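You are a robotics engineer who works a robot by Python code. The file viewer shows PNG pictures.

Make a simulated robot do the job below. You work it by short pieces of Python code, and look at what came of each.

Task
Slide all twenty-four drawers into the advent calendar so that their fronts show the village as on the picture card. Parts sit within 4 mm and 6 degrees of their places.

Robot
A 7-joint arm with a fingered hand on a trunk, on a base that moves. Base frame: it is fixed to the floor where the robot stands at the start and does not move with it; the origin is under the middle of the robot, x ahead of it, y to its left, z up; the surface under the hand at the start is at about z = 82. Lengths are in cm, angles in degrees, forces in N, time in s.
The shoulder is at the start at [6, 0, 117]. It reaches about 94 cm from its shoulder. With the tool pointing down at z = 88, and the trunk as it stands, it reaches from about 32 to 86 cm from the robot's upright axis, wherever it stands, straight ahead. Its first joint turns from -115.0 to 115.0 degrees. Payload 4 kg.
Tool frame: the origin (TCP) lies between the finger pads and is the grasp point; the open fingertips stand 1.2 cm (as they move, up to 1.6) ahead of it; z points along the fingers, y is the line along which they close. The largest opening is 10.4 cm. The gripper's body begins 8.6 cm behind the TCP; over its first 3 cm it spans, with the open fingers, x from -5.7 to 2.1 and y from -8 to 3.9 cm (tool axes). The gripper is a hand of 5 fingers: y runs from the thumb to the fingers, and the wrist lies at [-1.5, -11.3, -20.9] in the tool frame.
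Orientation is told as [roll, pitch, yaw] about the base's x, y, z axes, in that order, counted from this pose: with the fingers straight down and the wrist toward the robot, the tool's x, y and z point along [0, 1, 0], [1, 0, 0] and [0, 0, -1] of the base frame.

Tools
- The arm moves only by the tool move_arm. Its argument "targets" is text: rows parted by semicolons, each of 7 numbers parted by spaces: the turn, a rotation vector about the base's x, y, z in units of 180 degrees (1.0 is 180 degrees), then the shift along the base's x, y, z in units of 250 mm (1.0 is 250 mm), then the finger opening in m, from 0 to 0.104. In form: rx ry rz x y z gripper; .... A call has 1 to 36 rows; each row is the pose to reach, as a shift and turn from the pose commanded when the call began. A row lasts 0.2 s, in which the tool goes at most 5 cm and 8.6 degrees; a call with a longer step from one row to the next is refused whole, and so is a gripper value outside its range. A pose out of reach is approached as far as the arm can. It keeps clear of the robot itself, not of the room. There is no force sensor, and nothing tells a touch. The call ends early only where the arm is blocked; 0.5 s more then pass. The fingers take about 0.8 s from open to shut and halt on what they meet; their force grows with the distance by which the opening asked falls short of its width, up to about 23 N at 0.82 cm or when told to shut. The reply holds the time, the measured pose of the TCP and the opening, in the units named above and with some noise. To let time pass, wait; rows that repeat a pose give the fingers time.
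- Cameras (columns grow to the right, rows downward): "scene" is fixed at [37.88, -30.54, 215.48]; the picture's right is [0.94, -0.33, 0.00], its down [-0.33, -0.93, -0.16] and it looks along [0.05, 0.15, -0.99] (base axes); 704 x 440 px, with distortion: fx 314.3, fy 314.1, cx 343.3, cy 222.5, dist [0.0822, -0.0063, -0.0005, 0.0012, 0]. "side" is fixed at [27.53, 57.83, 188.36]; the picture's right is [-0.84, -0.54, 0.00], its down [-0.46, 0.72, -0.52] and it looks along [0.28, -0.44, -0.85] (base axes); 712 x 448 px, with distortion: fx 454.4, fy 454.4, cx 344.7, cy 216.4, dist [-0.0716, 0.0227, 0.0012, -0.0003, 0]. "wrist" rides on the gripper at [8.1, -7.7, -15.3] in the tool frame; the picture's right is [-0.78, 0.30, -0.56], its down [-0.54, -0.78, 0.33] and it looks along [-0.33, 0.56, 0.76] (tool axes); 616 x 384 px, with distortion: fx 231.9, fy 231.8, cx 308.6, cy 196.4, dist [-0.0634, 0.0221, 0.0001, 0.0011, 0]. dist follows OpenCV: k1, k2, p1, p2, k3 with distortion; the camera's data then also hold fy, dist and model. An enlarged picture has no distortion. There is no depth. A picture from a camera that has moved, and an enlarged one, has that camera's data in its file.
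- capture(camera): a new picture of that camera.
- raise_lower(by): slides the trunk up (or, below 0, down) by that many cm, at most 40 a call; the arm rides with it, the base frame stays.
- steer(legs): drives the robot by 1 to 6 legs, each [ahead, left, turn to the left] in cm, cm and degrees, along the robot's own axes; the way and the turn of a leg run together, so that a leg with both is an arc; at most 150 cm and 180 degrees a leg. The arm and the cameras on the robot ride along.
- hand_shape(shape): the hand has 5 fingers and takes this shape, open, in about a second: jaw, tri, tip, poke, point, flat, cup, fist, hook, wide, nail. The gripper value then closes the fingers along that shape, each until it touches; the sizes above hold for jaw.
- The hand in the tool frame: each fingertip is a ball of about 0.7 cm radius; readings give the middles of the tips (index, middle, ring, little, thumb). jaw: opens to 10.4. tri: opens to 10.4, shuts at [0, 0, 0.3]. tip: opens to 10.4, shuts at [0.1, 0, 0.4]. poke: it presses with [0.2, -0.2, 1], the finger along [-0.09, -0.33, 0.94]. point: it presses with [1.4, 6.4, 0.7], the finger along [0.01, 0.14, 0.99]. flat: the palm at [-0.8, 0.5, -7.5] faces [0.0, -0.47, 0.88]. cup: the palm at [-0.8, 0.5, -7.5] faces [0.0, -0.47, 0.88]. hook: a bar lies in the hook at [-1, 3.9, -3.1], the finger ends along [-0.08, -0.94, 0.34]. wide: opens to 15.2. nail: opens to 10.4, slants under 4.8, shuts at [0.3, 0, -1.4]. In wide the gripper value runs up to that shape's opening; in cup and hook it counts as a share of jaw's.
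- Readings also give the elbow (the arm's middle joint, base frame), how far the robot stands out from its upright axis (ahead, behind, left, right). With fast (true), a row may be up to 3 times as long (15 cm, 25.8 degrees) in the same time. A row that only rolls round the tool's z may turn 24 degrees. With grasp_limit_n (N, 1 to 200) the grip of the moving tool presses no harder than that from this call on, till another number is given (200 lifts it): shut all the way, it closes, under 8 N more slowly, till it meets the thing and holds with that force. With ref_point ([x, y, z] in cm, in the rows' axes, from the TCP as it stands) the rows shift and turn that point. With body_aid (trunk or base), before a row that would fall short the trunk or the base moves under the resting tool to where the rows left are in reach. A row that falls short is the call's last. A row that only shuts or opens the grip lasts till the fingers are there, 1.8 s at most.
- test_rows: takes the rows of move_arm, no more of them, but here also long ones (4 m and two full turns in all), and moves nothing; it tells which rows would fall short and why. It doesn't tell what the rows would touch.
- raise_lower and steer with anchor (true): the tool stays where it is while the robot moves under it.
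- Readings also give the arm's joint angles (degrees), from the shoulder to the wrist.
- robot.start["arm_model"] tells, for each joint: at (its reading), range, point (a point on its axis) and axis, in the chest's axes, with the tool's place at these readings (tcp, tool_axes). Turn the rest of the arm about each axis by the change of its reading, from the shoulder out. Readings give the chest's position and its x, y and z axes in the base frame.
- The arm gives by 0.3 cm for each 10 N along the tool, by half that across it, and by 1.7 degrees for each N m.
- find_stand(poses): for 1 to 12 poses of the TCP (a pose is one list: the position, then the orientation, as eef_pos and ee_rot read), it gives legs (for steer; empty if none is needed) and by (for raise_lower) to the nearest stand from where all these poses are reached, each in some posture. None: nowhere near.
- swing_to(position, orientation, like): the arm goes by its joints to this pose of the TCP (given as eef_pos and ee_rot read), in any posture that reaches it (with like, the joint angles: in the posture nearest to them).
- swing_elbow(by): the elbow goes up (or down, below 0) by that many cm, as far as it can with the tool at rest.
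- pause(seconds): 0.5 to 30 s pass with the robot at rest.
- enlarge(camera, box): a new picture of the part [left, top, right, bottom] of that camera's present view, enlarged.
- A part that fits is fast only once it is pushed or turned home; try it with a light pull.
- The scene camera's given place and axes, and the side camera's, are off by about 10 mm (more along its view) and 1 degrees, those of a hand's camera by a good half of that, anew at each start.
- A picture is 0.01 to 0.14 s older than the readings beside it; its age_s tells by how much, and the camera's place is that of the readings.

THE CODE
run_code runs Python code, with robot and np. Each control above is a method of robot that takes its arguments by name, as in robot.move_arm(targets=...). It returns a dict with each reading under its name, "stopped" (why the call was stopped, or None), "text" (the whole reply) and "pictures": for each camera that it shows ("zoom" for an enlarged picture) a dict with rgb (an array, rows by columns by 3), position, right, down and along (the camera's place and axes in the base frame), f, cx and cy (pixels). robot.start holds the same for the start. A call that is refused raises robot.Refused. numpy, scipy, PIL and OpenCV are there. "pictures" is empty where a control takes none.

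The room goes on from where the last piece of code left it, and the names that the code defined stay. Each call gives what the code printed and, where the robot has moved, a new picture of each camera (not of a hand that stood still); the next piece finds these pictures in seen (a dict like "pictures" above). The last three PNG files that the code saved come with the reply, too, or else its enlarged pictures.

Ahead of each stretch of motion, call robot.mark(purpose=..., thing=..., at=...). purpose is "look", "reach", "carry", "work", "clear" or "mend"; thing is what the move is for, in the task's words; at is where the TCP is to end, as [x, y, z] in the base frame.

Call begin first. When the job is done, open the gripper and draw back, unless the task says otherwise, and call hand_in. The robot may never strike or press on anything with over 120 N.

Request:
begin()

```text
The code runs in /workdir/runs/start0.
t: 0.0
eef_pos: [43.31, -20.64, 115.56]
ee_rot: [0.0, 0.1, -0.1]
gripper_width: 10.38
shape: jaw
fingertips: [[0.65, 5.74, 0.33], [-1.12, 5.91, 0.43], [-2.74, 5.94, -0.06], [-4.27, 5.73, -1.92], [0.1, -5.94, 0.21]]
joint angles: [34.1, 5.2, -6.6, 112.8, 39.2, 39.1, -66.5]
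elbow: [8.52, -1.48, 152.02]
trunk travel left (down, up): [-75.0, 24.0]
robot x, y, heading: [0.09, -0.03, 0.1]
stands out: [50.9, 27.6, 27.6, 27.8]
chest position: [0.14, 0.03, 118.18]
chest axes: [[1.0, 0.0, -0.0007], [0.0, 1.0, -0.0001], [0.0007, 0.0001, 1.0]]
at 0 s; pictures: scene, wrist, side
```

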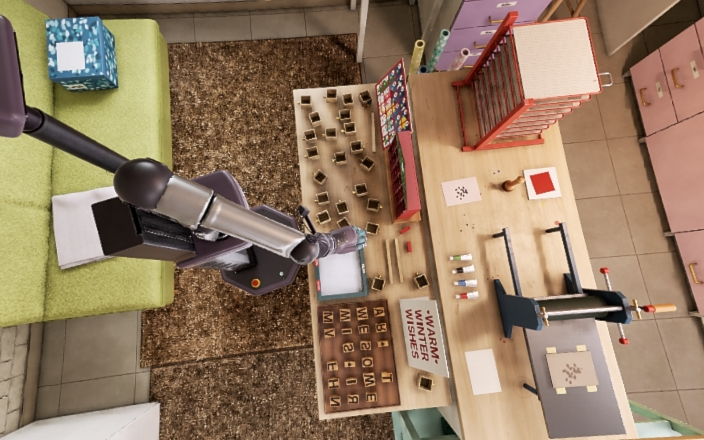

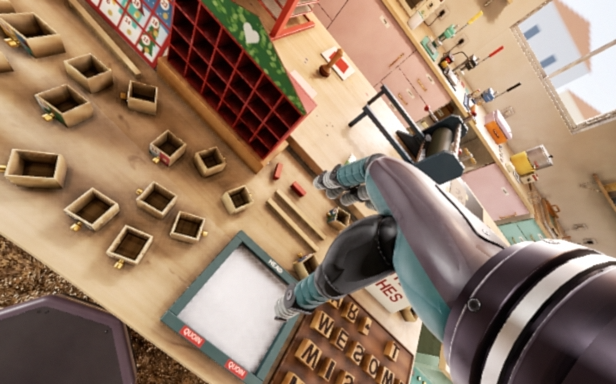

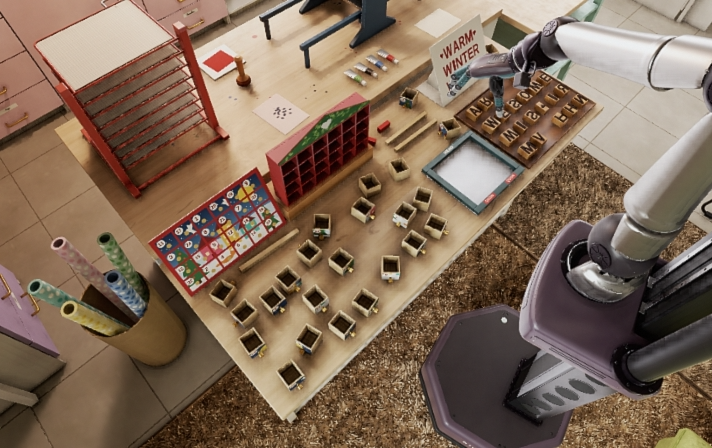

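```python
import json
print(robot.start.keys())
print(robot.start['arm_model'])
for k,v in robot.start['pictures'].items():
    print(k,{a:(b if a!='rgb' else b.shape) for a,b in v.items()})
r=robot.enlarge(camera='side',box=[140,150,300,300])
print(r['text'])
z=r['pictures']['zoom']
print({a:(b if a!='rgb' else b.shape) for a,b in z.items()})
r2=robot.enlarge(camera='side',box=[255,80,395,220])
r3=robot.enlarge(camera='scene',box=[285,50,425,190])
```

```text
dict_keys(['stopped', 'text', 't', 'eef_pos', 'ee_rot', 'gripper_width', 'shape', 'fingertips', 'joint angles', 'elbow', 'trunk travel left (down, up)', 'robot x, y, heading', 'stands out', 'chest position', 'chest axes', 'pictures', 'arm_model'])
{'at': [34.12, 5.16, -6.65, 112.82, 39.24, 39.14, -66.53], 'range': [[-112.0, 112.0], [-18.0, 155.0], [-147.0, 147.0], [2.0, 152.0], [-164.0, 164.0], [-115.0, 115.0], [-172.0, 172.0]], 'point': [[5.92, -0.01, -11.08], [5.92, -0.01, -1.08], [6.69, -0.54, 9.37], [8.5, -1.78, 33.78], [15.96, -8.28, 28.53], [31.82, -22.09, 17.39], [36.03, -22.1, 11.8]], 'axis': [[0.0007, 0.0001, -1.0], [0.5609, 0.8279, 0.0005], [0.0738, -0.0506, 0.996], [0.6526, 0.7576, -0.0099], [0.6664, -0.5802, -0.4682], [0.7335, 0.3977, 0.5512], [0.6012, -0.0013, -0.7991]], 'slides': [False, False, False, False, False, False, False], 'tcp': [43.16, -20.62, -3.54], 'tool_axes': [[0.0014, 1.0, -0.0007], [1.0, -0.0014, -0.0007], [-0.0007, -0.0007, -1.0]]}
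scene {'position': array([ 37.88, -30.54, 215.48]), 'right': array([ 0.9434, -0.3315,  0.    ]), 'down': array([-0.3272, -0.9311, -0.1612]), 'along': array([ 0.0534,  0.1521, -0.9869]), 'f': 314.3, 'cx': 343.3, 'cy': 222.5, 'fy': 314.1, 'dist': array([ 0.0822, -0.0063, -0.0005,  0.0012,  0.    ]), 'model': 'radial', 'age_s': 0.054, 'rgb': (440, 704, 3)}
wrist {'position': array([ 35.64, -12.46, 130.75]), 'right': array([ 0.2971, -0.7754,  0.5572]), 'down': array([-0.7781, -0.5348, -0.3294]), 'along': array([ 0.5535, -0.3356, -0.7622]), 'f': 231.9, 'cx': 308.6, 'cy': 196.4, 'fy': 231.8, 'dist': array([-0.0634,  0.0221,  0.0001,  0.0011,  0.    ]), 'model': 'radial', 'age_s': 0.043, 'rgb': (384, 616, 3)}
side {'position': array([ 27.53,  57.83, 188.36]), 'right': array([-0.8416, -0.5401,  0.    ]), 'down': array([-0.4605,  0.7176, -0.5224]), 'along': array([ 0.2822, -0.4397, -0.8527]), 'f': 454.4, 'cx': 344.7, 'cy': 216.4, 'fy': 454.4, 'dist': array([-0.0716,  0.0227,  0.0012, -0.0003,  0.    ]), 'model': 'radial', 'age_s': 0.053, 'rgb': (448, 712, 3)}
2.95 times; it has an f, cx and cy of its own
{'position': array([ 27.53,  57.83, 188.36]), 'right': array([-0.8416, -0.5401,  0.    ]), 'down': array([-0.4605,  0.7176, -0.5224]), 'along': array([ 0.2822, -0.4397, -0.8527]), 'f': 1339.7, 'cx': 728.3, 'cy': 199.1, 'age_s': 0.053, 'rgb': (449, 712, 3)}
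at 0 s; pictures: 002_zoom.png, 003_zoom.png, 004_zoom.png
```

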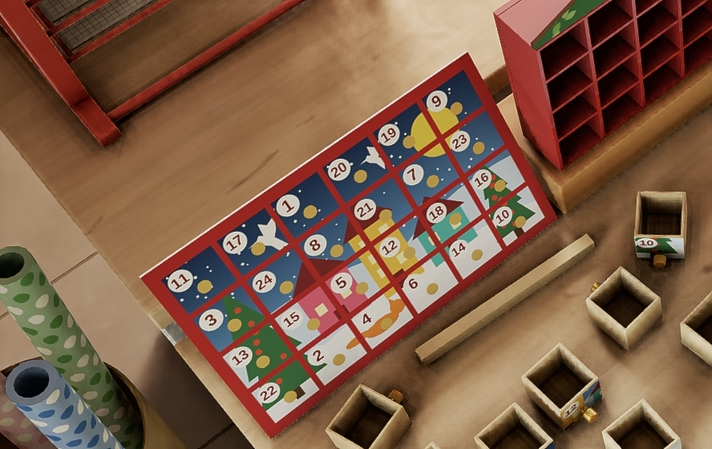

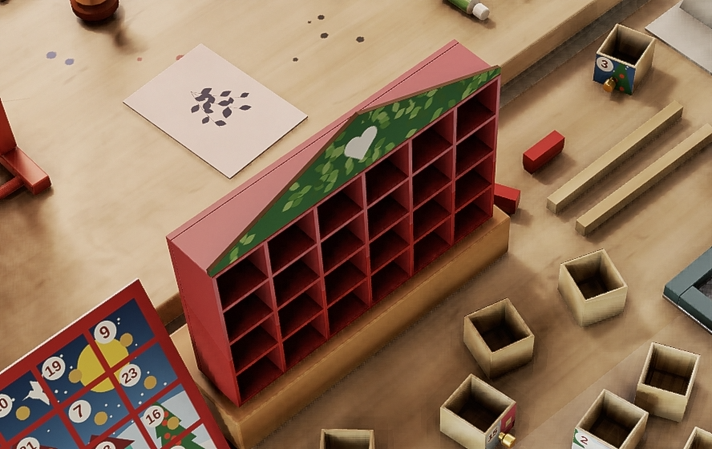

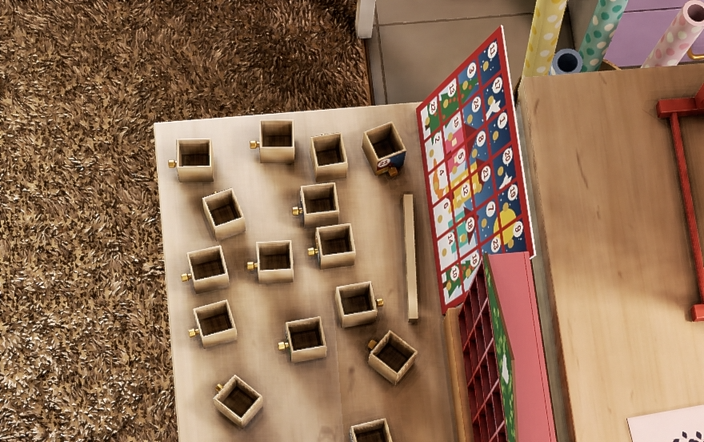

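```python
from PIL import Image, ImageDraw
import cv2, os
def save(name,arr):
    Image.fromarray(np.asarray(arr).astype(np.uint8)).save(name)
def zoom(cam,cx,cy,mag=6):
    W,H={'side':(712,448),'scene':(704,440),'wrist':(616,384)}[cam]
    w=W/mag;h=H/mag
    l=min(max(cx-w/2,0),W-w);t=min(max(cy-h/2,0),H-h)
    r=robot.enlarge(camera=cam,box=[l,t,l+w,t+h])
    return r['pictures']['zoom']
a=zoom('side',220,228,4.2)
b=zoom('side',320,150,3.8)
c=zoom('scene',400,175,4)
print(a['f'],a['cx'],a['cy'])
print(os.getcwd(),os.listdir('.'))
```

```text
1872.8 876.6 176.5
/workdir/runs/start0 ['now.json', '.link', '.new', '.mark', '.shown', 'printed.txt', 'pics']
at 0 s; pictures: 005_zoom.png, 006_zoom.png, 007_zoom.png
```

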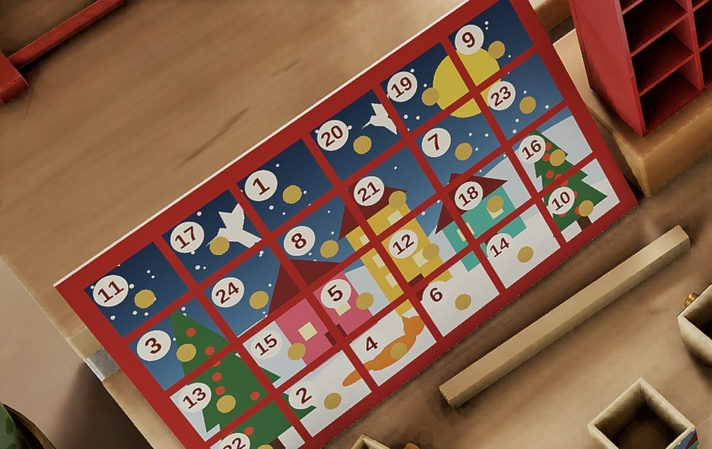

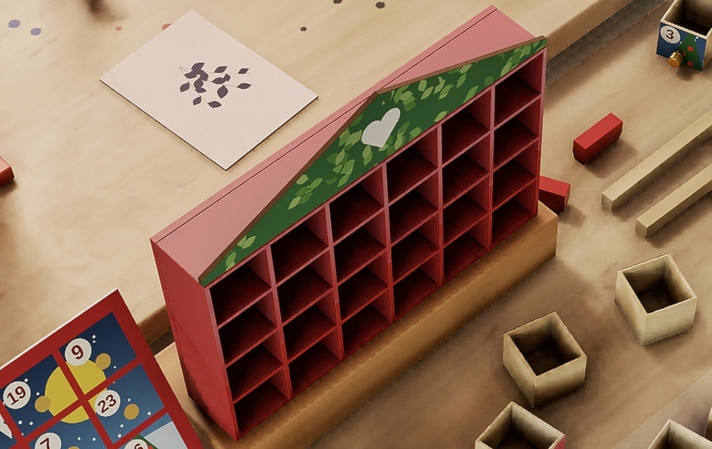

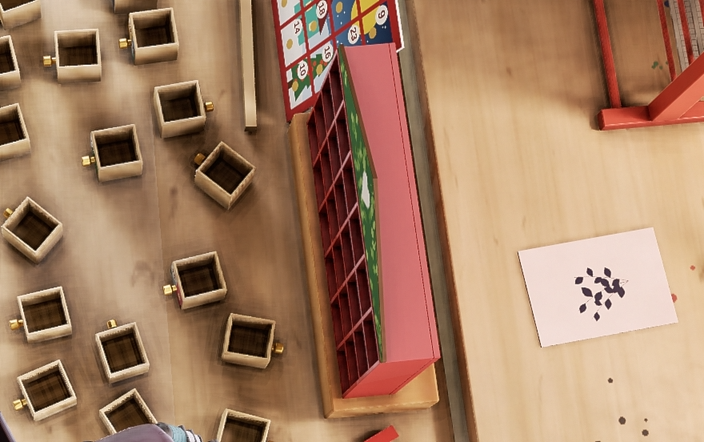

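```python
Z={}
Z['s1']=zoom('side',270,335,4.2)
Z['s2']=zoom('side',340,275,4.2)
Z['s3']=zoom('side',400,205,4.2)
```

```text
at 0 s; pictures: 008_zoom.png, 009_zoom.png, 010_zoom.png
```

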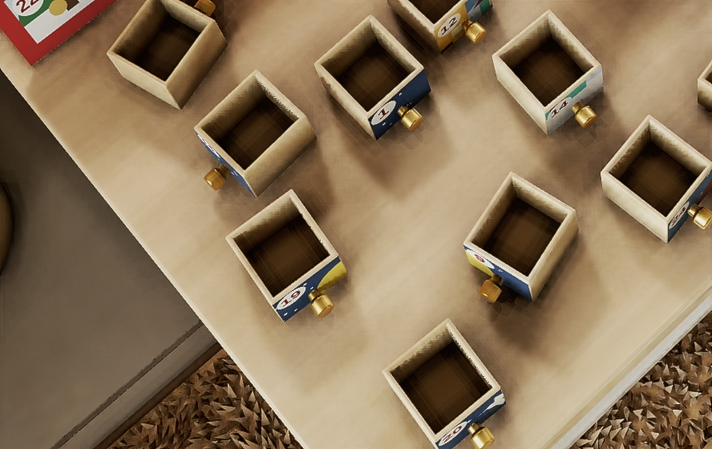

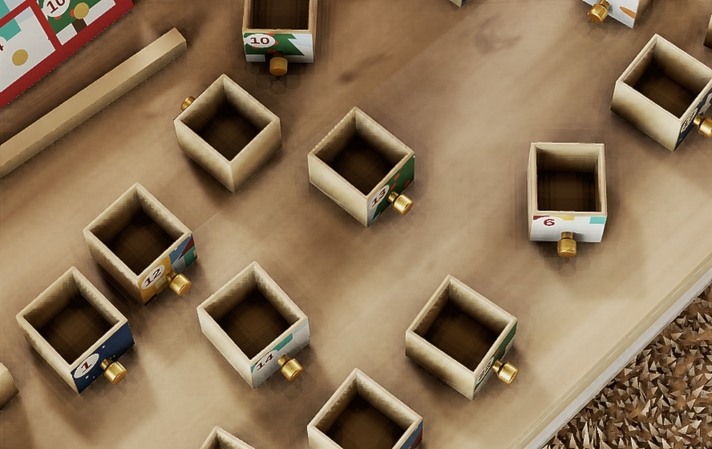

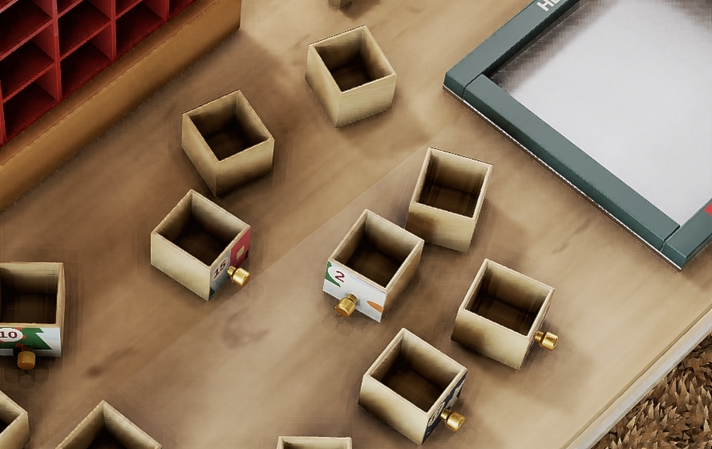

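```python
Z['s4']=zoom('side',450,95,4.2)
Z['c1']=zoom('scene',370,260,4)
Z['c2']=zoom('scene',400,365,4)
```

```text
at 0 s; pictures: 011_zoom.png, 012_zoom.png, 013_zoom.png
```

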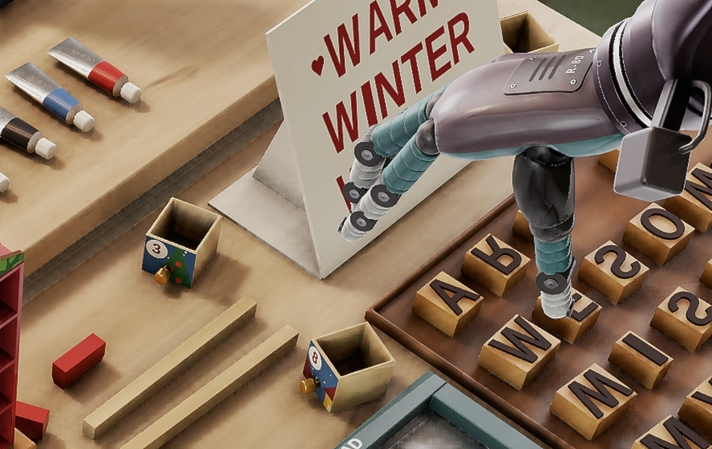

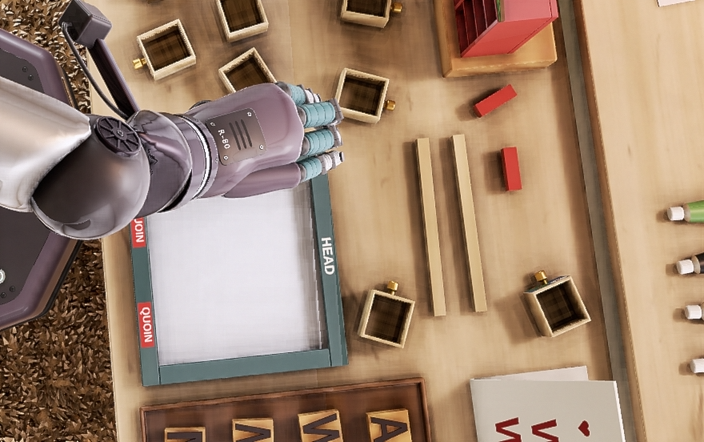

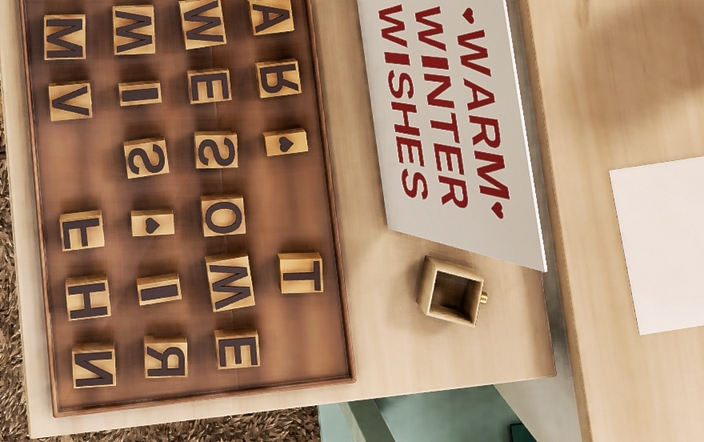

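```python
import time
import scipy, sys
print(scipy.__version__,cv2.__version__,os.cpu_count())
SZ={'side':(712,448),'scene':(704,440),'wrist':(616,384)}
def mosaic(cam,box,mag=6):
    """stitch enlarged pictures into one pinhole picture"""
    W,H=SZ[cam]; w=W/mag;h=H/mag
    l,t,r,b=box
    nx=max(1,int(np.ceil((r-l-w)/(w*0.85)))+1); ny=max(1,int(np.ceil((b-t-h)/(h*0.85)))+1)
    xs=np.linspace(l+w/2,r-w/2,nx) if nx>1 else [(l+r)/2]
    ys=np.linspace(t+h/2,b-h/2,ny) if ny>1 else [(t+b)/2]
    tiles=[zoom(cam,x,y,mag) for y in ys for x in xs]
    return tiles
t0=time.time()
tl=mosaic('side',[200,240,400,400])
print(time.time()-t0,len(tl))
for z in tl: print(z['f'],z['cx'],z['cy'],z['rgb'].shape,z['along'],z['position'])
```

```text
1.16.1 4.12.0 2
3.6412932872772217 6
2694.7 866.1 -139.7 (449, 712, 3) [ 0.2822 -0.4397 -0.8527] [ 27.53  57.83 188.36]
2714.6 380.3 -140.8 (449, 712, 3) [ 0.2822 -0.4397 -0.8527] [ 27.53  57.83 188.36]
2676.3 863.8 -391.1 (449, 712, 3) [ 0.2822 -0.4397 -0.8527] [ 27.53  57.83 188.36]
2704.3 380.2 -395.3 (449, 712, 3) [ 0.2822 -0.4397 -0.8527] [ 27.53  57.83 188.36]
2639.9 859.0 -634.8 (449, 712, 3) [ 0.2822 -0.4397 -0.8527] [ 27.53  57.83 188.36]
2670.2 379.9 -642.1 (449, 712, 3) [ 0.2822 -0.4397 -0.8527] [ 27.53  57.83 188.36]
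at 0 s; pictures: 017_zoom.png, 018_zoom.png, 019_zoom.png
```

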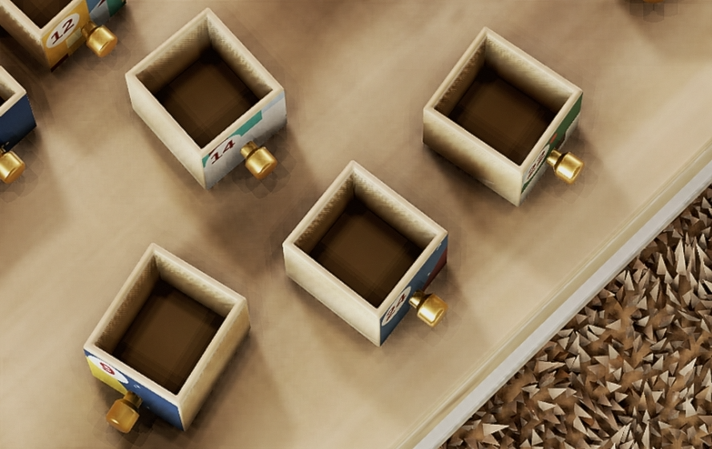

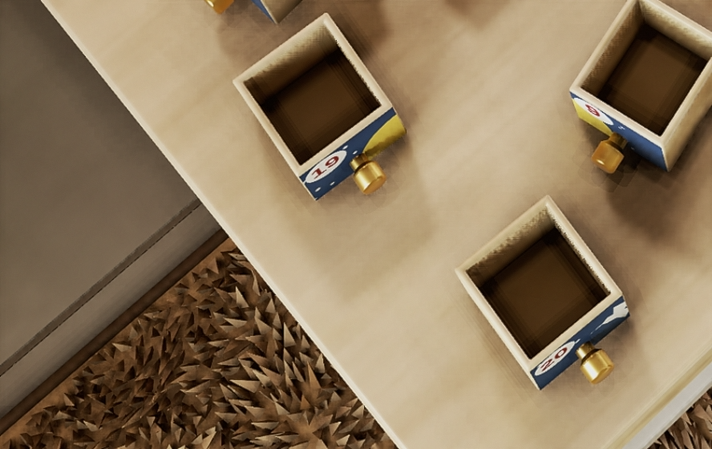

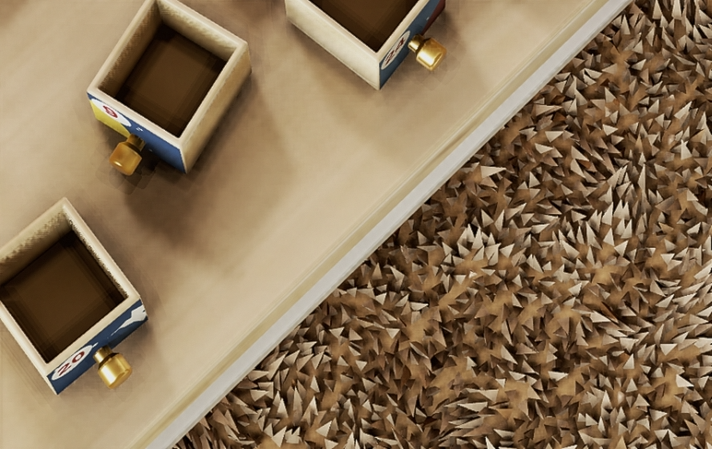

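```python
from scipy.spatial.transform import Rotation as Rot
from scipy.optimize import least_squares
import pickle
def stitch(tiles,F=None):
    if F is None: F=float(np.mean([z['f'] for z in tiles]))
    xs=[];ys=[]
    for z in tiles:
        h,w=z['rgb'].shape[:2]
        xs+= [(0-z['cx'])/z['f'],(w-1-z['cx'])/z['f']]; ys+=[(0-z['cy'])/z['f'],(h-1-z['cy'])/z['f']]
    cx=-min(xs)*F; cy=-min(ys)*F
    W=int((max(xs)-min(xs))*F)+1;H=int((max(ys)-min(ys))*F)+1
    acc=np.zeros((H,W,3),np.float32);wt=np.zeros((H,W),np.float32)
    for z in tiles:
        h,w=z['rgb'].shape[:2]; s=F/z['f']
        M=np.array([[s,0,cx-s*z['cx']],[0,s,cy-s*z['cy']]])
        yy,xx=np.mgrid[0:h,0:w]
        m=np.minimum(np.minimum(xx,w-1-xx),np.minimum(yy,h-1-yy)).astype(np.float32)
        m=np.clip(m-1,0,40)**2
        a=cv2.warpAffine(z['rgb'].astype(np.float32),M,(W,H),flags=cv2.INTER_CUBIC,borderMode=cv2.BORDER_REPLICATE)
        mm=cv2.warpAffine(m,M,(W,H))
        acc+=a*mm[...,None];wt+=mm
    out=dict(tiles[0]);out['rgb']=np.clip(acc/np.maximum(wt,1e-6)[...,None],0,255).astype(np.uint8)
    out['f']=F;out['cx']=cx;out['cy']=cy
    return out
def ortho(Rm):
    u,s,vt=np.linalg.svd(Rm);return u@vt
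class Cam:
    def __init__(s,pic,name,R=None,p=None):
        s.name=name;s.rgb=pic['rgb'];s.f=pic['f'];s.fy=pic.get('fy',pic['f']);s.cx=pic['cx'];s.cy=pic['cy']
        s.dist=np.array(pic['dist']) if 'dist' in pic else None
        s.R0=ortho(np.array([pic['right'],pic['down'],pic['along']]).T) if R is None else R
        s.p0=np.array(pic['position'],float) if p is None else p
    def pose(s,corr=None):
        c=CORR[s.name] if corr is None else corr
        return s.R0@Rot.from_rotvec(np.radians(c[:3])).as_matrix(), s.p0+s.R0@c[3:6]
    def proj(s,P,corr=None):
        R,p=s.pose(corr);P=np.asarray(P,float)
        q=(P-p)@R; x=q[...,0]/q[...,2];y=q[...,1]/q[...,2]
        if s.dist is not None:
            k1,k2,p1,p2,k3=s.dist;r2=x*x+y*y;g=1+k1*r2+k2*r2*r2+k3*r2**3
            x,y=x*g+2*p1*x*y+p2*(r2+2*x*x), y*g+p1*(r2+2*y*y)+2*p2*x*y
        return np.stack([s.f*x+s.cx,s.fy*y+s.cy],-1)
    def ray(s,uv,corr=None):
        R,p=s.pose(corr);uv=np.asarray(uv,float)
        x=(uv[...,0]-s.cx)/s.f;y=(uv[...,1]-s.cy)/s.fy
        if s.dist is not None:
            k1,k2,p1,p2,k3=s.dist;x0,y0=x,y
            for i in range(20):
                r2=x*x+y*y;g=1+k1*r2+k2*r2*r2+k3*r2**3
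                x,y=(x0-2*p1*x*y-p2*(r2+2*x*x))/g,(y0-p1*(r2+2*y*y)-2*p2*x*y)/g
        d=np.stack([x,y,np.ones_like(x)],-1)@R.T
        return p,d/np.linalg.norm(d,axis=-1,keepdims=True)
    def onz(s,uv,z,corr=None):
        p,d=s.ray(uv,corr);return p+d*((z-p[2])/d[...,2])[...,None]
    def plane(s,uv,o,n):
        p,d=s.ray(uv);return p+d*(((o-p)@n)/(d@n))[...,None]
    def rect(s,o,ex,ey,w,h,res):
        """picture of plane o+u*ex+v*ey, u to right, v down"""
        u,v=np.meshgrid(np.arange(int(w/res))*res,np.arange(int(h/res))*res)
        P=np.asarray(o)+u[...,None]*np.asarray(ex)+v[...,None]*np.asarray(ey)
        uv=s.proj(P).astype(np.float32)
        return cv2.remap(s.rgb,uv[...,0],uv[...,1],cv2.INTER_CUBIC)
CORR={k:np.zeros(6) for k in SZ}
def tri(obs):
    A=np.zeros((3,3));b=np.zeros(3)
    for c,uv in obs:
        p,d=c.ray(uv);M=np.eye(3)-np.outer(d,d);A+=M;b+=M@p
    return np.linalg.solve(A,b)
t0=time.time()
MS=Cam(stitch(mosaic('side',[130,0,620,430])),'side')
MC=Cam(stitch(mosaic('scene',[270,50,470,430])),'scene')
MW=Cam(stitch(mosaic('wrist',[0,0,440,384],4)),'wrist')
print(time.time()-t0,MS.rgb.shape,MC.rgb.shape,MW.rgb.shape)
def top(c,z,x0=20,x1=95,y0=-100,y1=45,res=0.1):
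    return c.rect([x1,y1,z],[0,-1,0],[-1,0,0],y1-y0,x1-x0,res)
save('a.png',top(MC,86));save('b.png',top(MS,86));save('c.png',MW.rgb)
```

```text
77.93130278587341 (2585, 2952, 3) (2260, 1204, 3) (1524, 1749, 3)
at 0 s; pictures: a.png, b.png, c.png
```

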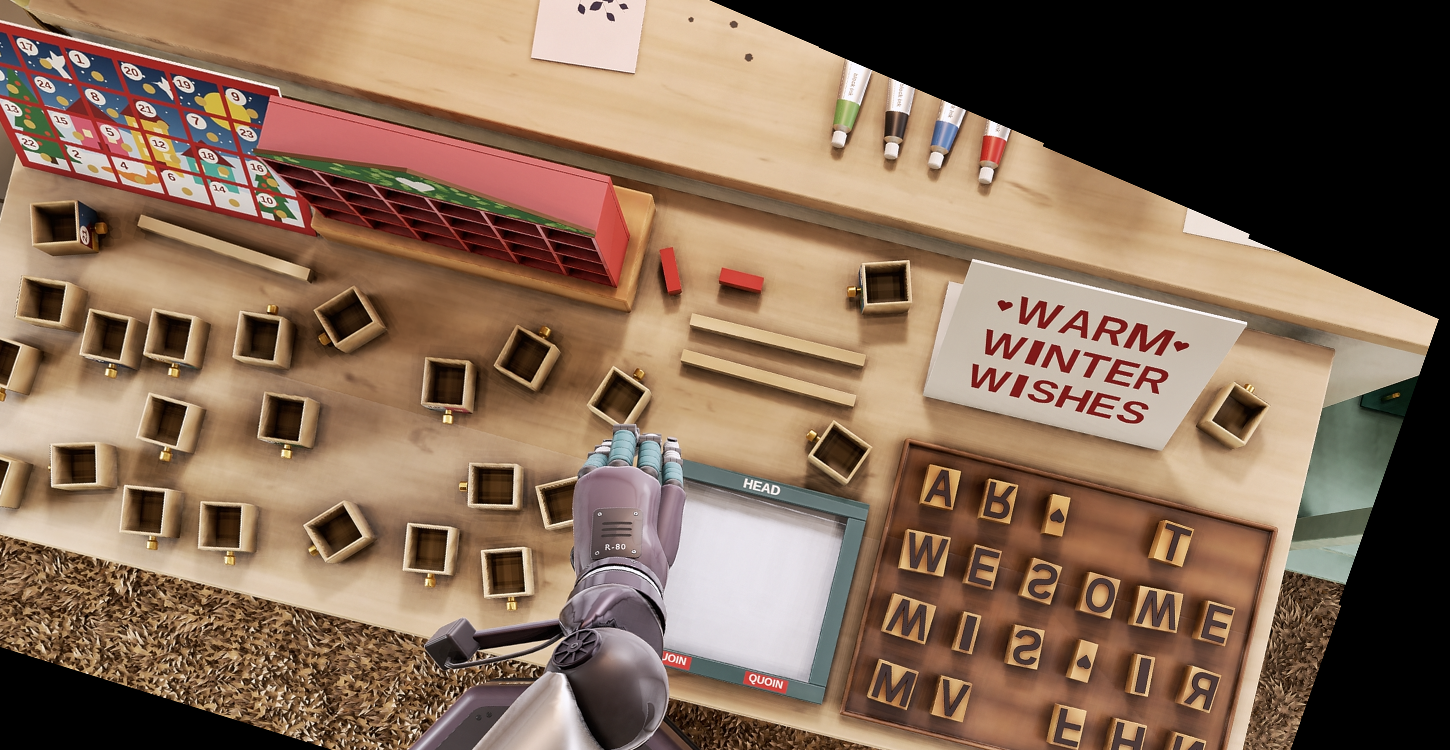

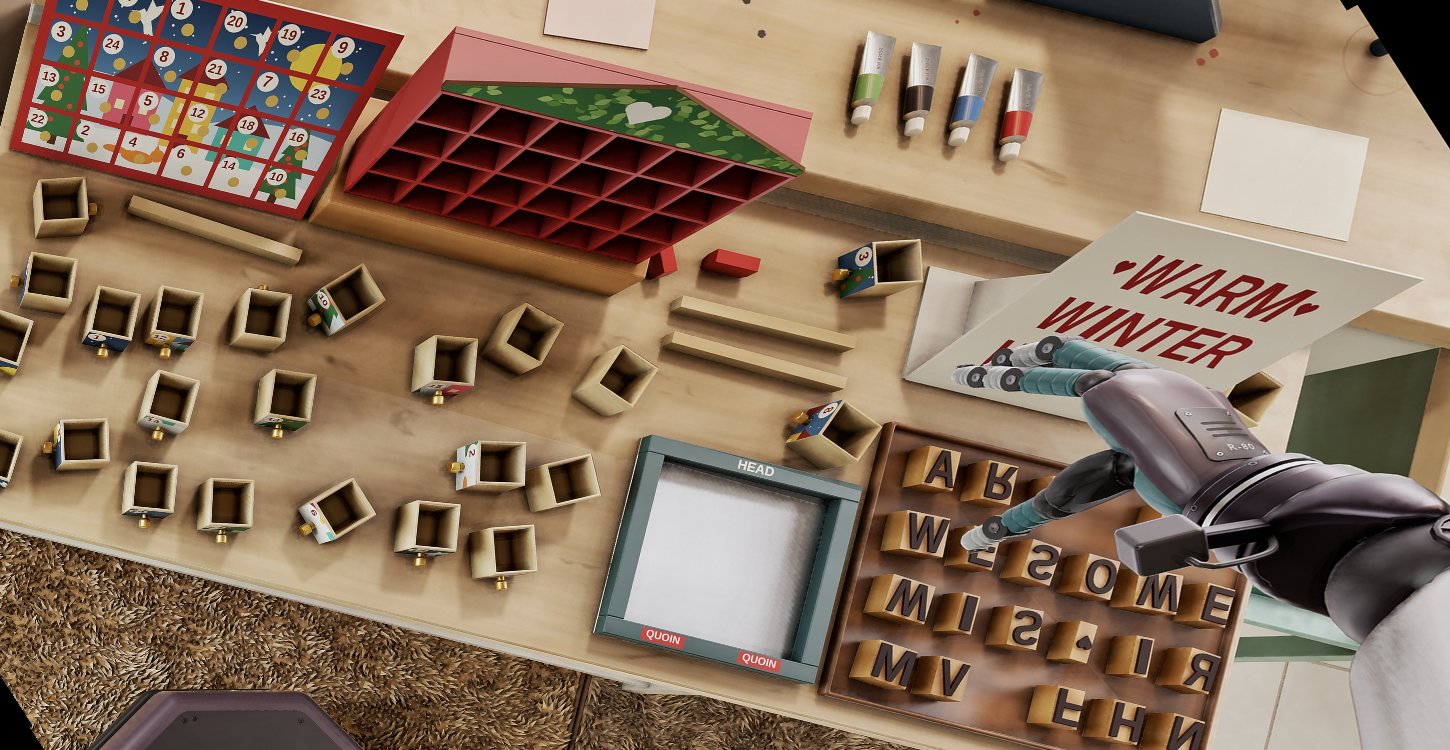

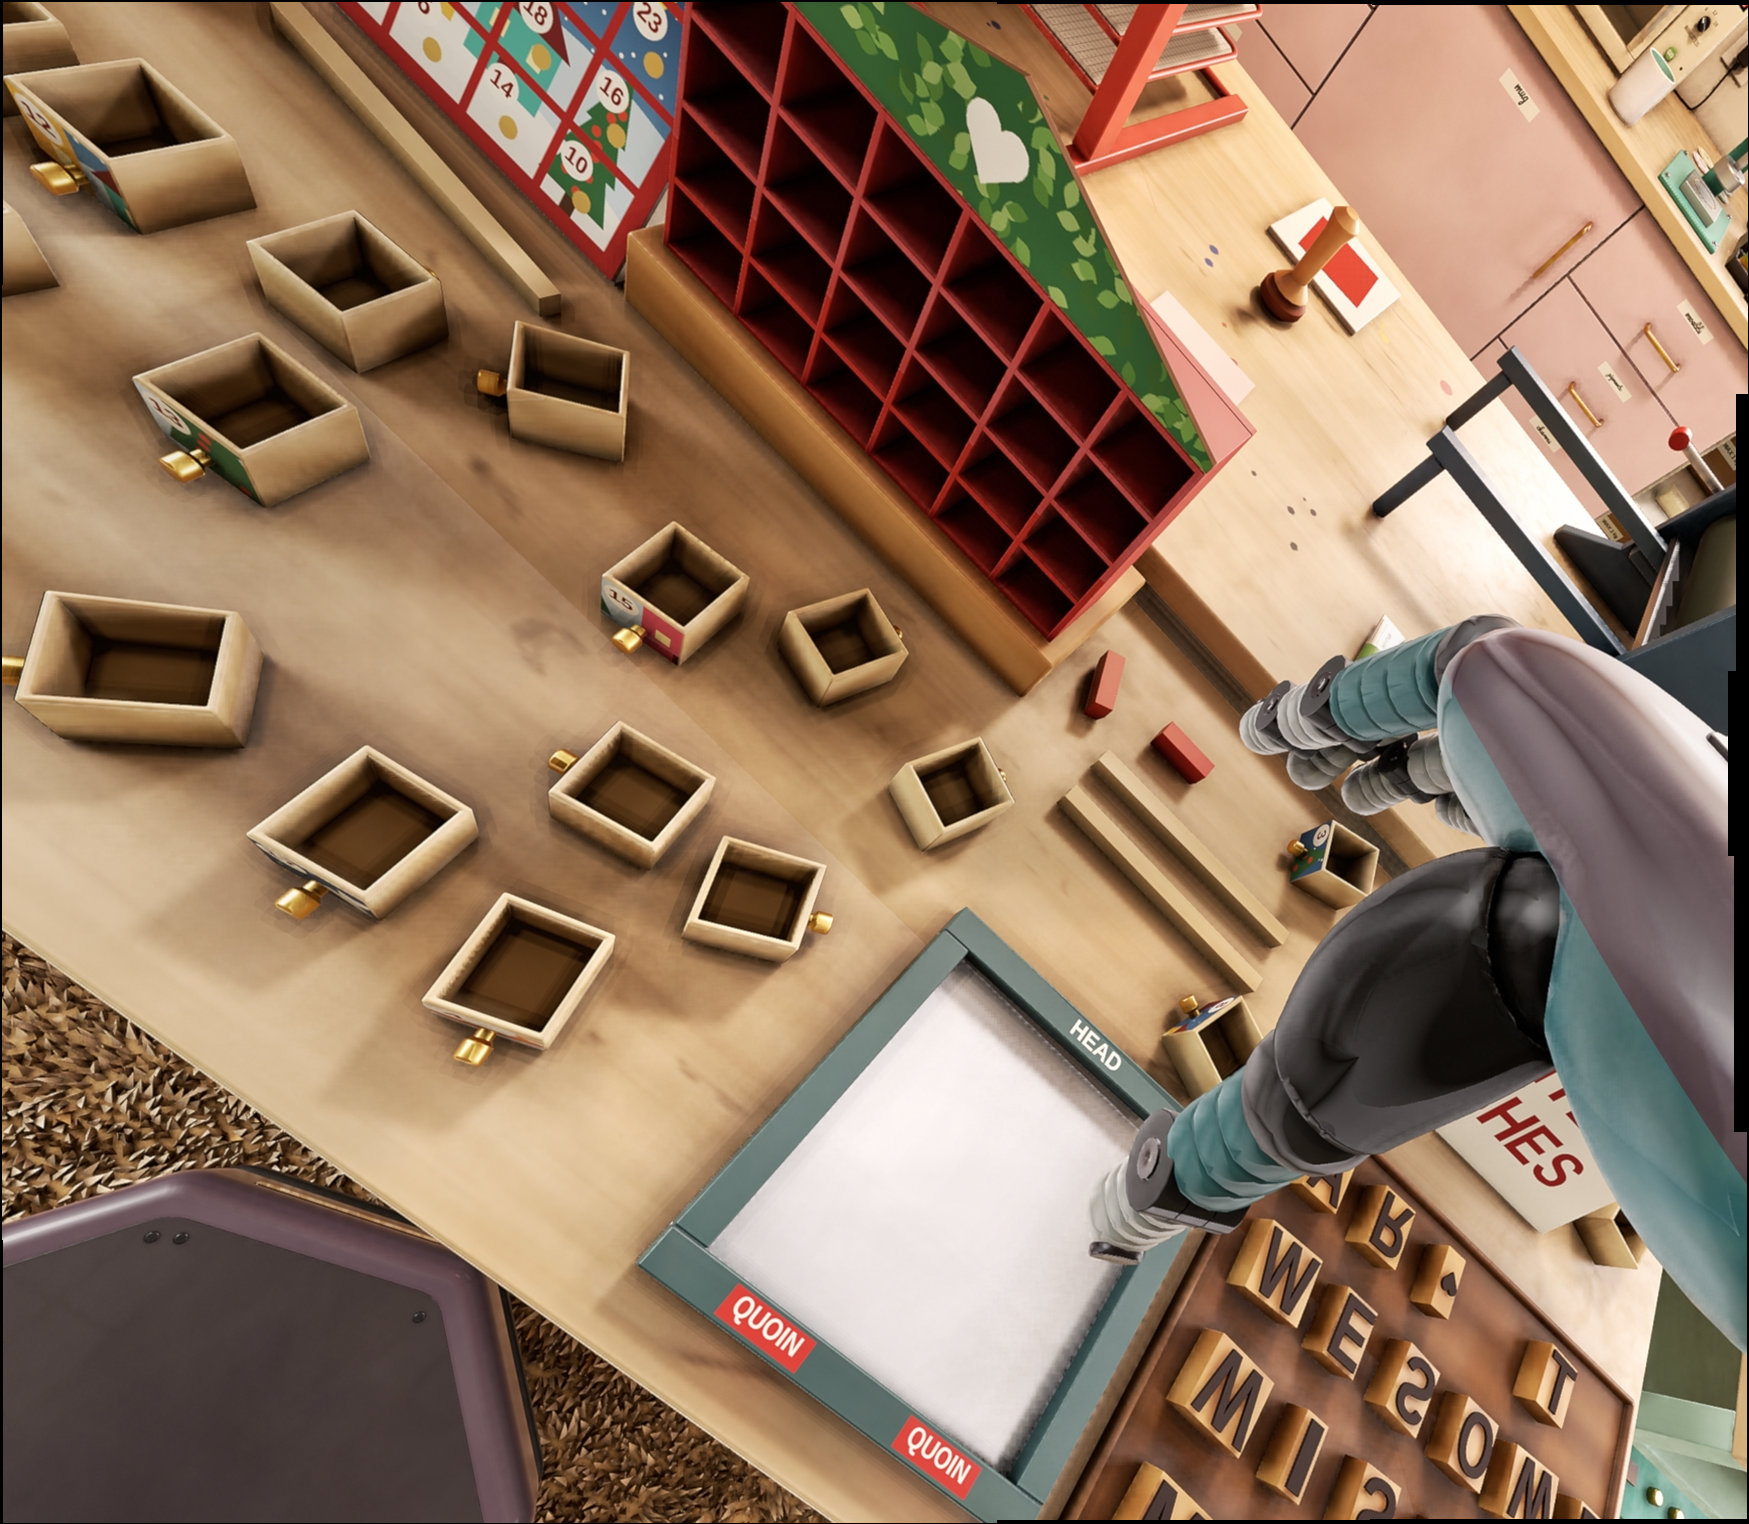

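```python
def tp(c,uv,z=86): return c.proj(np.array([95-uv[1]*0.1,45-uv[0]*0.1,z]),np.zeros(6))
pts={ # scene(a), side(b), wrist(c)
'15':((445,383),(452,361),(677,576)),'D':((524,356),(534,334),(850,631)),'E':((617,396),(627,373),(962,781)),
'2':((493,486),(502,464),(635,786)),'G':((505,572),(513,548),(522,968)),'23':((428,549),(435,526),(362,822)),
'6':((335,532),(342,509),(130,655)),'13':((283,418),(288,396),(246,391)),'10':((346,319),(352,295),(570,369)),
'C':((258,338),(264,316),(346,260)),'12':((169,336),(175,315),(120,109)),'3':((886,285),(897,262),(1350,857)),
'8':((841,451),(853,428),None),'A':((55,225),(62,202),None),'B':((43,300),(50,282),None),'9':((76,465),(83,443),None),
'24':((144,510),(150,487),None),'22':((221,526),(226,503),None),'14':((165,420),(171,398),None),'1':((106,336),(112,315),None)}
oth={'cbr':((615,287),(643,265),(1052,640)),'ctr':((594,255),(803,175),(1212,472)),'cbl':(None,(346,190),(665,245)),
'cback':((611,176),(812,112),(1256,431)),'gable':((406,170),(676,85),(1028,74))}
obs=[]
for d in (pts,oth):
  for k,v in d.items():
    for c,uv in zip((MC,MS,MW),v):
        if uv is not None: obs.append((k,c,np.array(uv,float) if c is MW else tp(c,uv)))
names=list(pts)+list(oth)
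P0={k:tri([(c,uv) for kk,c,uv in obs if kk==k]) for k in names}
def res(x):
    co={'scene':x[0:6],'side':x[6:12],'wrist':x[12:18]};zt=x[18];P=dict(zip(names,x[19:].reshape(-1,3)))
    r=[]
    for k,c,uv in obs: r+=list((c.proj(P[k],co[c.name])-uv)/2.5)
    for k in pts: r.append((P[k][2]-zt)/0.02)
    for n,s in (('scene',1),('side',1),('wrist',0.55)):
        r+=list(co[n]/(np.array([.6,.6,.6,.5,.5,.9])*s))
    return np.array(r)
x0=np.r_[np.zeros(18),86,np.concatenate([P0[k] for k in names])]
s=least_squares(res,x0,loss='soft_l1')
np.set_printoptions(precision=3,suppress=True,linewidth=160)
print(s.cost,s.x[:18].reshape(3,6),s.x[18])
P1=dict(zip(names,s.x[19:].reshape(-1,3)))
for k in names: print(k,P1[k])
CORR['scene'],CORR['side'],CORR['wrist']=s.x[:18].reshape(3,6).copy()
ZT=s.x[18]
save('a.png',top(MC,ZT,20,85,-100,55));save('b.png',top(MS,ZT,20,85,-100,55))
```

```text
25.60032608512158 [[ 0.18   0.968  0.135  0.648  0.271  0.117]
 [-0.406 -0.41   0.354 -0.051 -0.277 -0.114]
 [-0.128 -0.142 -0.239 -0.208  0.035 -0.456]] 84.44770941625043
15 [59.775  0.023 84.447]
D [62.497 -8.079 84.45 ]
E [ 58.401 -17.465  84.448]
2 [49.316 -4.872 84.449]
G [40.621 -6.03  84.448]
23 [42.986  1.809 84.448]
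6 [44.772 11.119 84.446]
13 [56.317 16.525 84.447]
10 [66.512 10.092 84.448]
C [64.488 18.978 84.448]
12 [64.637 27.964 84.447]
3 [ 69.577 -44.61   84.447]
8 [ 52.756 -40.065  84.448]
A [76.117 39.446 84.448]
B [68.077 40.668 84.448]
9 [51.61  37.339 84.448]
24 [47.092 30.542 84.447]
22 [45.443 22.841 84.447]
14 [56.145 28.4   84.447]
1 [64.637 34.362 84.447]
cbr [ 68.599 -17.507  86.692]
ctr [ 68.693 -17.725 104.169]
cbl [76.299 11.474 86.041]
cback [ 74.391 -18.953 103.51 ]
gable [ 73.042  -3.032 109.738]
at 0 s; pictures: a.png, b.png
```

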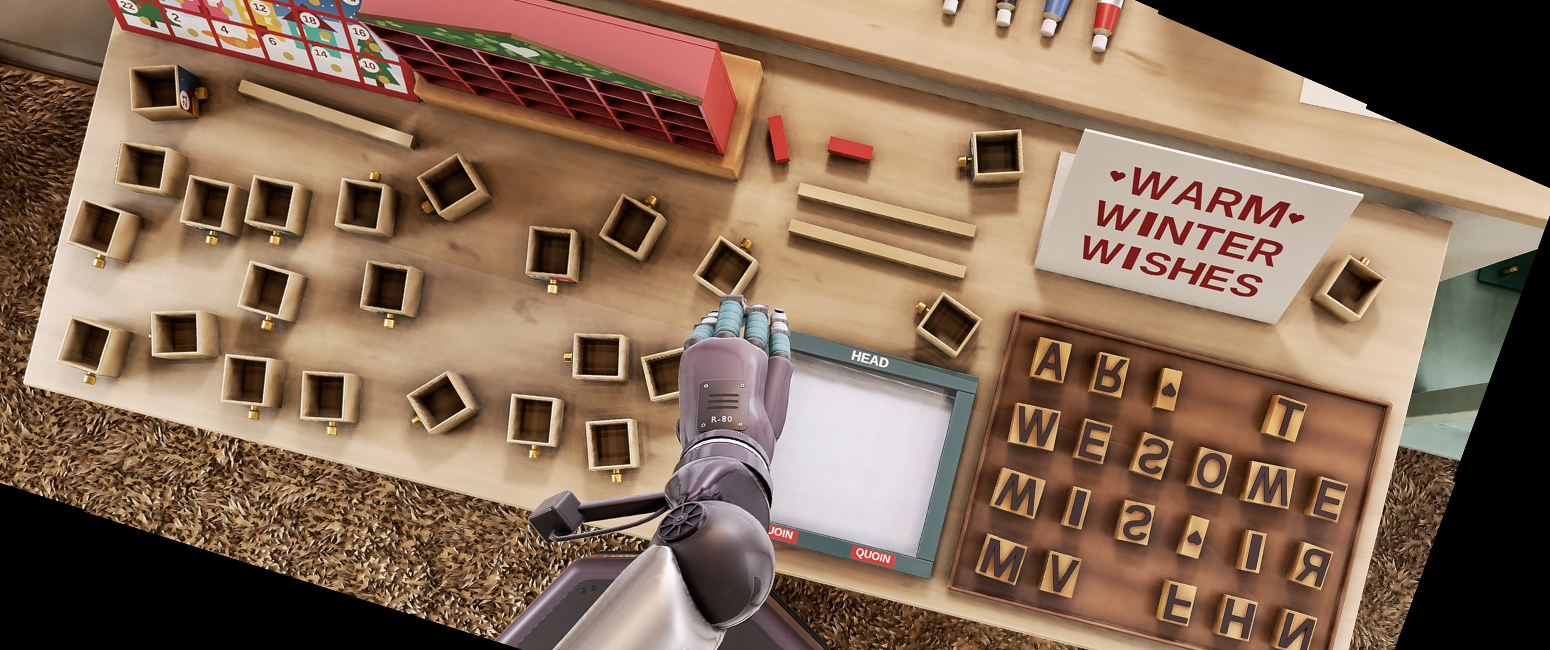

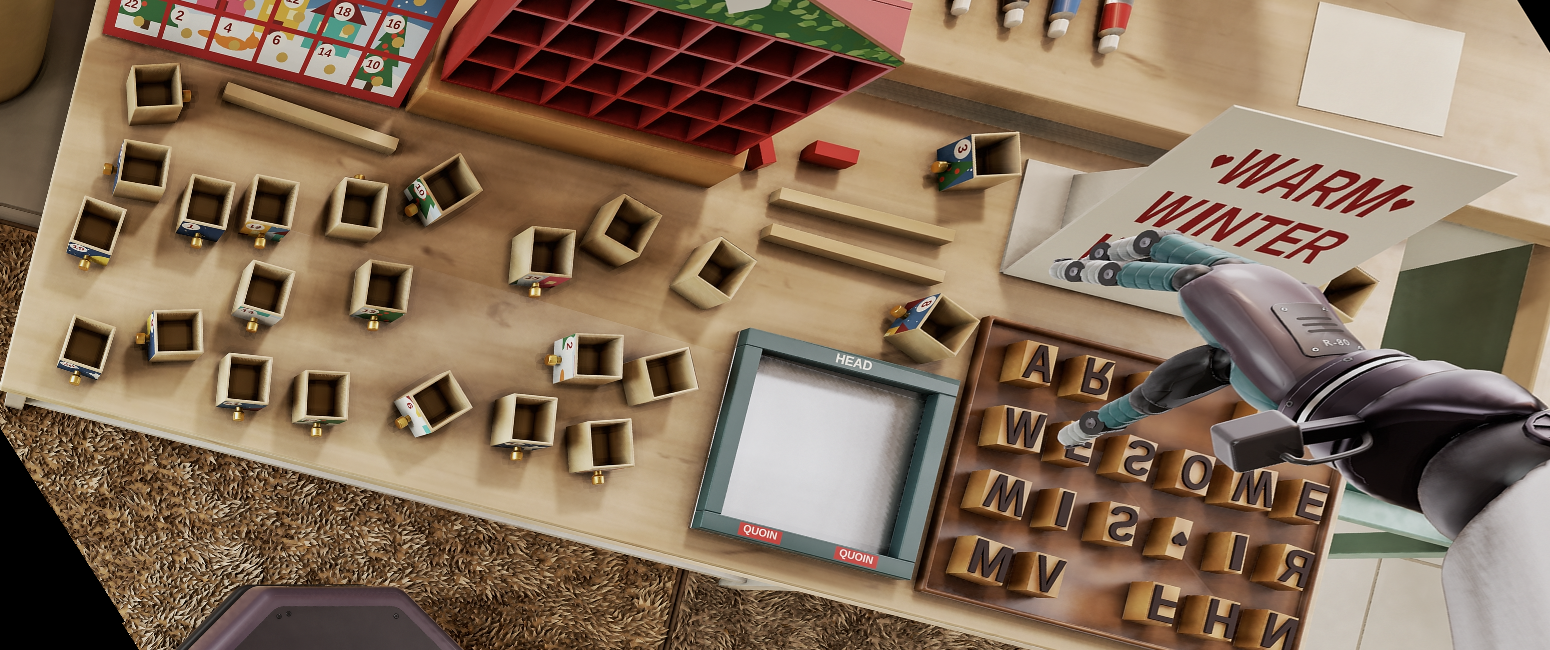

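```python
from scipy.ndimage import map_coordinates, gaussian_filter, gaussian_filter1d
from scipy.optimize import minimize
init={'A':(154,89,92),'B':(144,168,-98),'19':(98,227,-20),'20':(87,343,-20),'9':(177,334,-90),'24':(246,379,-7),'22':(323,396,-2),'14':(267,289,-15),
'1':(207,202,-12),'12':(271,202,-12),'C':(360,205,172),'13':(386,287,-8),'10':(451,185,-57),'6':(440,401,-60),'15':(551,253,-3),'D':(630,226,150),'E':(725,266,143),
'2':(598,358,-90),'F':(668,374,105),'G':(610,444,3),'23':(532,419,-5),'3':(997,155,-88),'8':(950,324,-128),'H':(1352,287,145)}
DR={k:np.array([85-v[1]*.1,55-v[0]*.1,v[2]],float) for k,v in init.items()}
def Rz(a): return Rot.from_euler('z',a,degrees=True).as_matrix()
def lum(c):
    if not hasattr(c,'L'): c.L=gaussian_filter(c.rgb.astype(np.float32).mean(2),0.8)
    return c.L
def samp(c,P,img=None):
    uv=c.proj(P); return map_coordinates(lum(c) if img is None else img,[uv[...,1],uv[...,0]],order=1,mode='nearest')
def ring(pose,d,w,z,n=14):
    t=np.linspace(-.85,.85,n)
    a=np.concatenate([np.c_[t*d/2,0*t+w/2],np.c_[t*d/2,0*t-w/2],np.c_[0*t+d/2,t*w/2],np.c_[0*t-d/2,t*w/2]])
    return np.c_[a,np.zeros(len(a))]@Rz(pose[2]).T+[pose[0],pose[1],z]
def rscore(c,pose,d,w,t,z):
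    m=samp(c,ring(pose,d-t,w-t,z));i=samp(c,ring(pose,d-3.2*t,w-3.2*t,z));o=samp(c,ring(pose,d+1.2*t,w+1.2*t,z))
    return np.mean(np.tanh((m-i)/40)+np.tanh((m-o)/40))
for k in DR:
    cams=[MS,MC] if k not in('H','F') else ([MC] if k=='H' else [MS])
    best=None
    for da in(-4,0,4):
        f=lambda x:-sum(rscore(c,[x[0],x[1],x[2]*10],4.9,4.6,.35,ZT) for c in cams)
        x0=DR[k]/[1,1,10]+[0,0,da/10]
        r=minimize(f,x0,method='Nelder-Mead',options=dict(initial_simplex=np.r_[[x0],x0+np.eye(3)*.2],xatol=.005,fatol=1e-3))
        if best is None or r.fun<best.fun: best=r
    DR[k]=best.x*[1,1,10]; print(k,DR[k],round(best.fun/len(cams),2))
def drect(c,pose,z,res=0.025,S=8):
    R=Rz(pose[2]);o=np.array([pose[0],pose[1],z])+R@[S/2,S/2,0]
    return c.rect(o,-R[:,1],-R[:,0],S,S,res)
ks=['13','22','14','6','15','C']
save('a.png',np.vstack([np.hstack([drect(c,DR[k],ZT,0.03) for k in ks]) for c in (MS,MC,MW)]))
```

```text
A [76.322 39.542 93.401] -1.55
B [ 68.444  40.68  -99.561] -1.5
19 [ 62.419  45.348 -18.724] -1.28
20 [ 50.583  46.392 -15.995] -1.25
9 [ 51.836  37.328 -88.3  ] -1.66
24 [47.049 30.441 -6.807] -1.72
22 [45.533 22.554 -2.399] -1.77
14 [ 56.145  28.46  -15.564] -1.59
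1 [ 64.814  34.299 -12.001] -1.78
12 [ 64.845  27.825 -10.153] -1.72
C [ 64.526  18.95  171.433] -1.8
13 [56.336 16.465 -7.704] -1.68
10 [ 66.665  10.062 -58.609] -1.66
6 [ 44.872  11.146 -58.656] -1.72
15 [59.887  0.049 -5.484] -1.75
D [ 62.455  -7.918 149.392] -1.63
E [ 58.284 -17.44  145.584] -1.66
2 [ 49.462  -4.743 -92.267] -1.7
F [ 47.676 -11.815 103.091] -1.68
G [40.684 -5.997  5.396] -1.82
23 [43.122  1.858 -5.052] -1.85
3 [ 69.627 -44.667 -86.987] -1.74
8 [  52.621  -39.839 -125.314] -1.68
H [ 56.388 -80.441 145.778] -1.74
at 0 s; pictures: a.png
```

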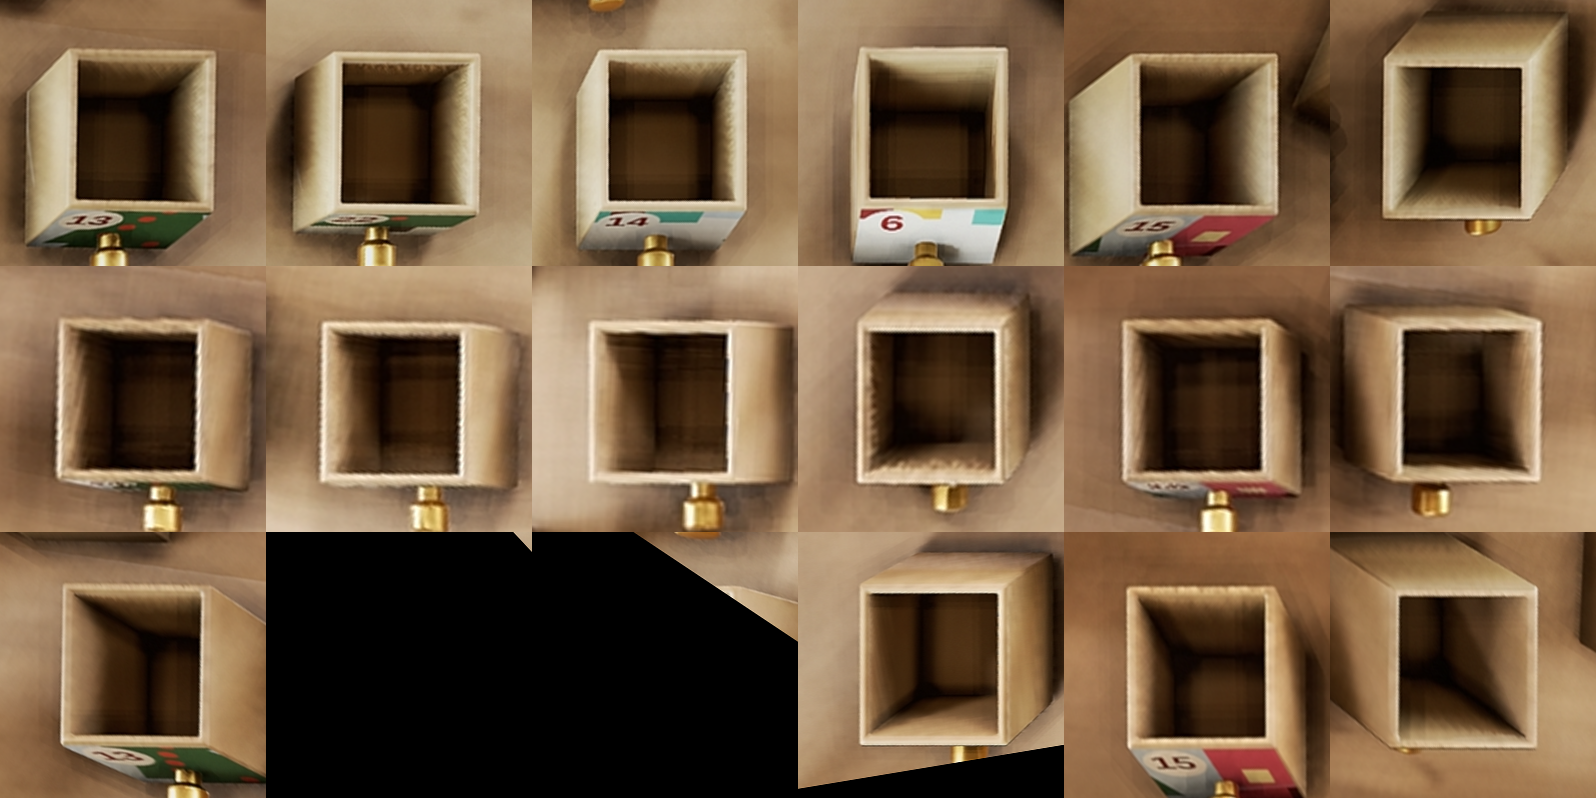

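```python
a=P1['cbl'];b=P1['cbr']
yaw=np.degrees(np.arctan2(a[1]-b[1],a[0]-b[0]))-90
CAL=np.array([(a[0]+b[0])/2,(a[1]+b[1])/2,86.3,yaw]);print(CAL,np.linalg.norm(a-b))
def calP(P,cal=None):
    "calendar frame: x into it, y left, z up; origin front face, middle, bottom"
    cal=CAL if cal is None else cal
    return np.asarray(P,float)@Rz(cal[3]).T+cal[:3]
def crect(c,res=0.025,x=0,y0=17.5,y1=-17.5,z0=20,z1=-2):
    R=Rz(CAL[3]);return c.rect(calP([x,y0,z0]),-R[:,1],[0,0,-1],y0-y1,z0-z1,res)
def gam(im,g=0.6): return (255*(im/255.)**g).astype(np.uint8)
save('a.png',gam(crect(MS)));save('b.png',gam(crect(MW)));save('c.png',gam(crect(MC)))
```

```text
[ 72.449  -3.017  86.3   -14.878] 29.992526999077533
at 0 s; pictures: a.png, b.png, c.png
```

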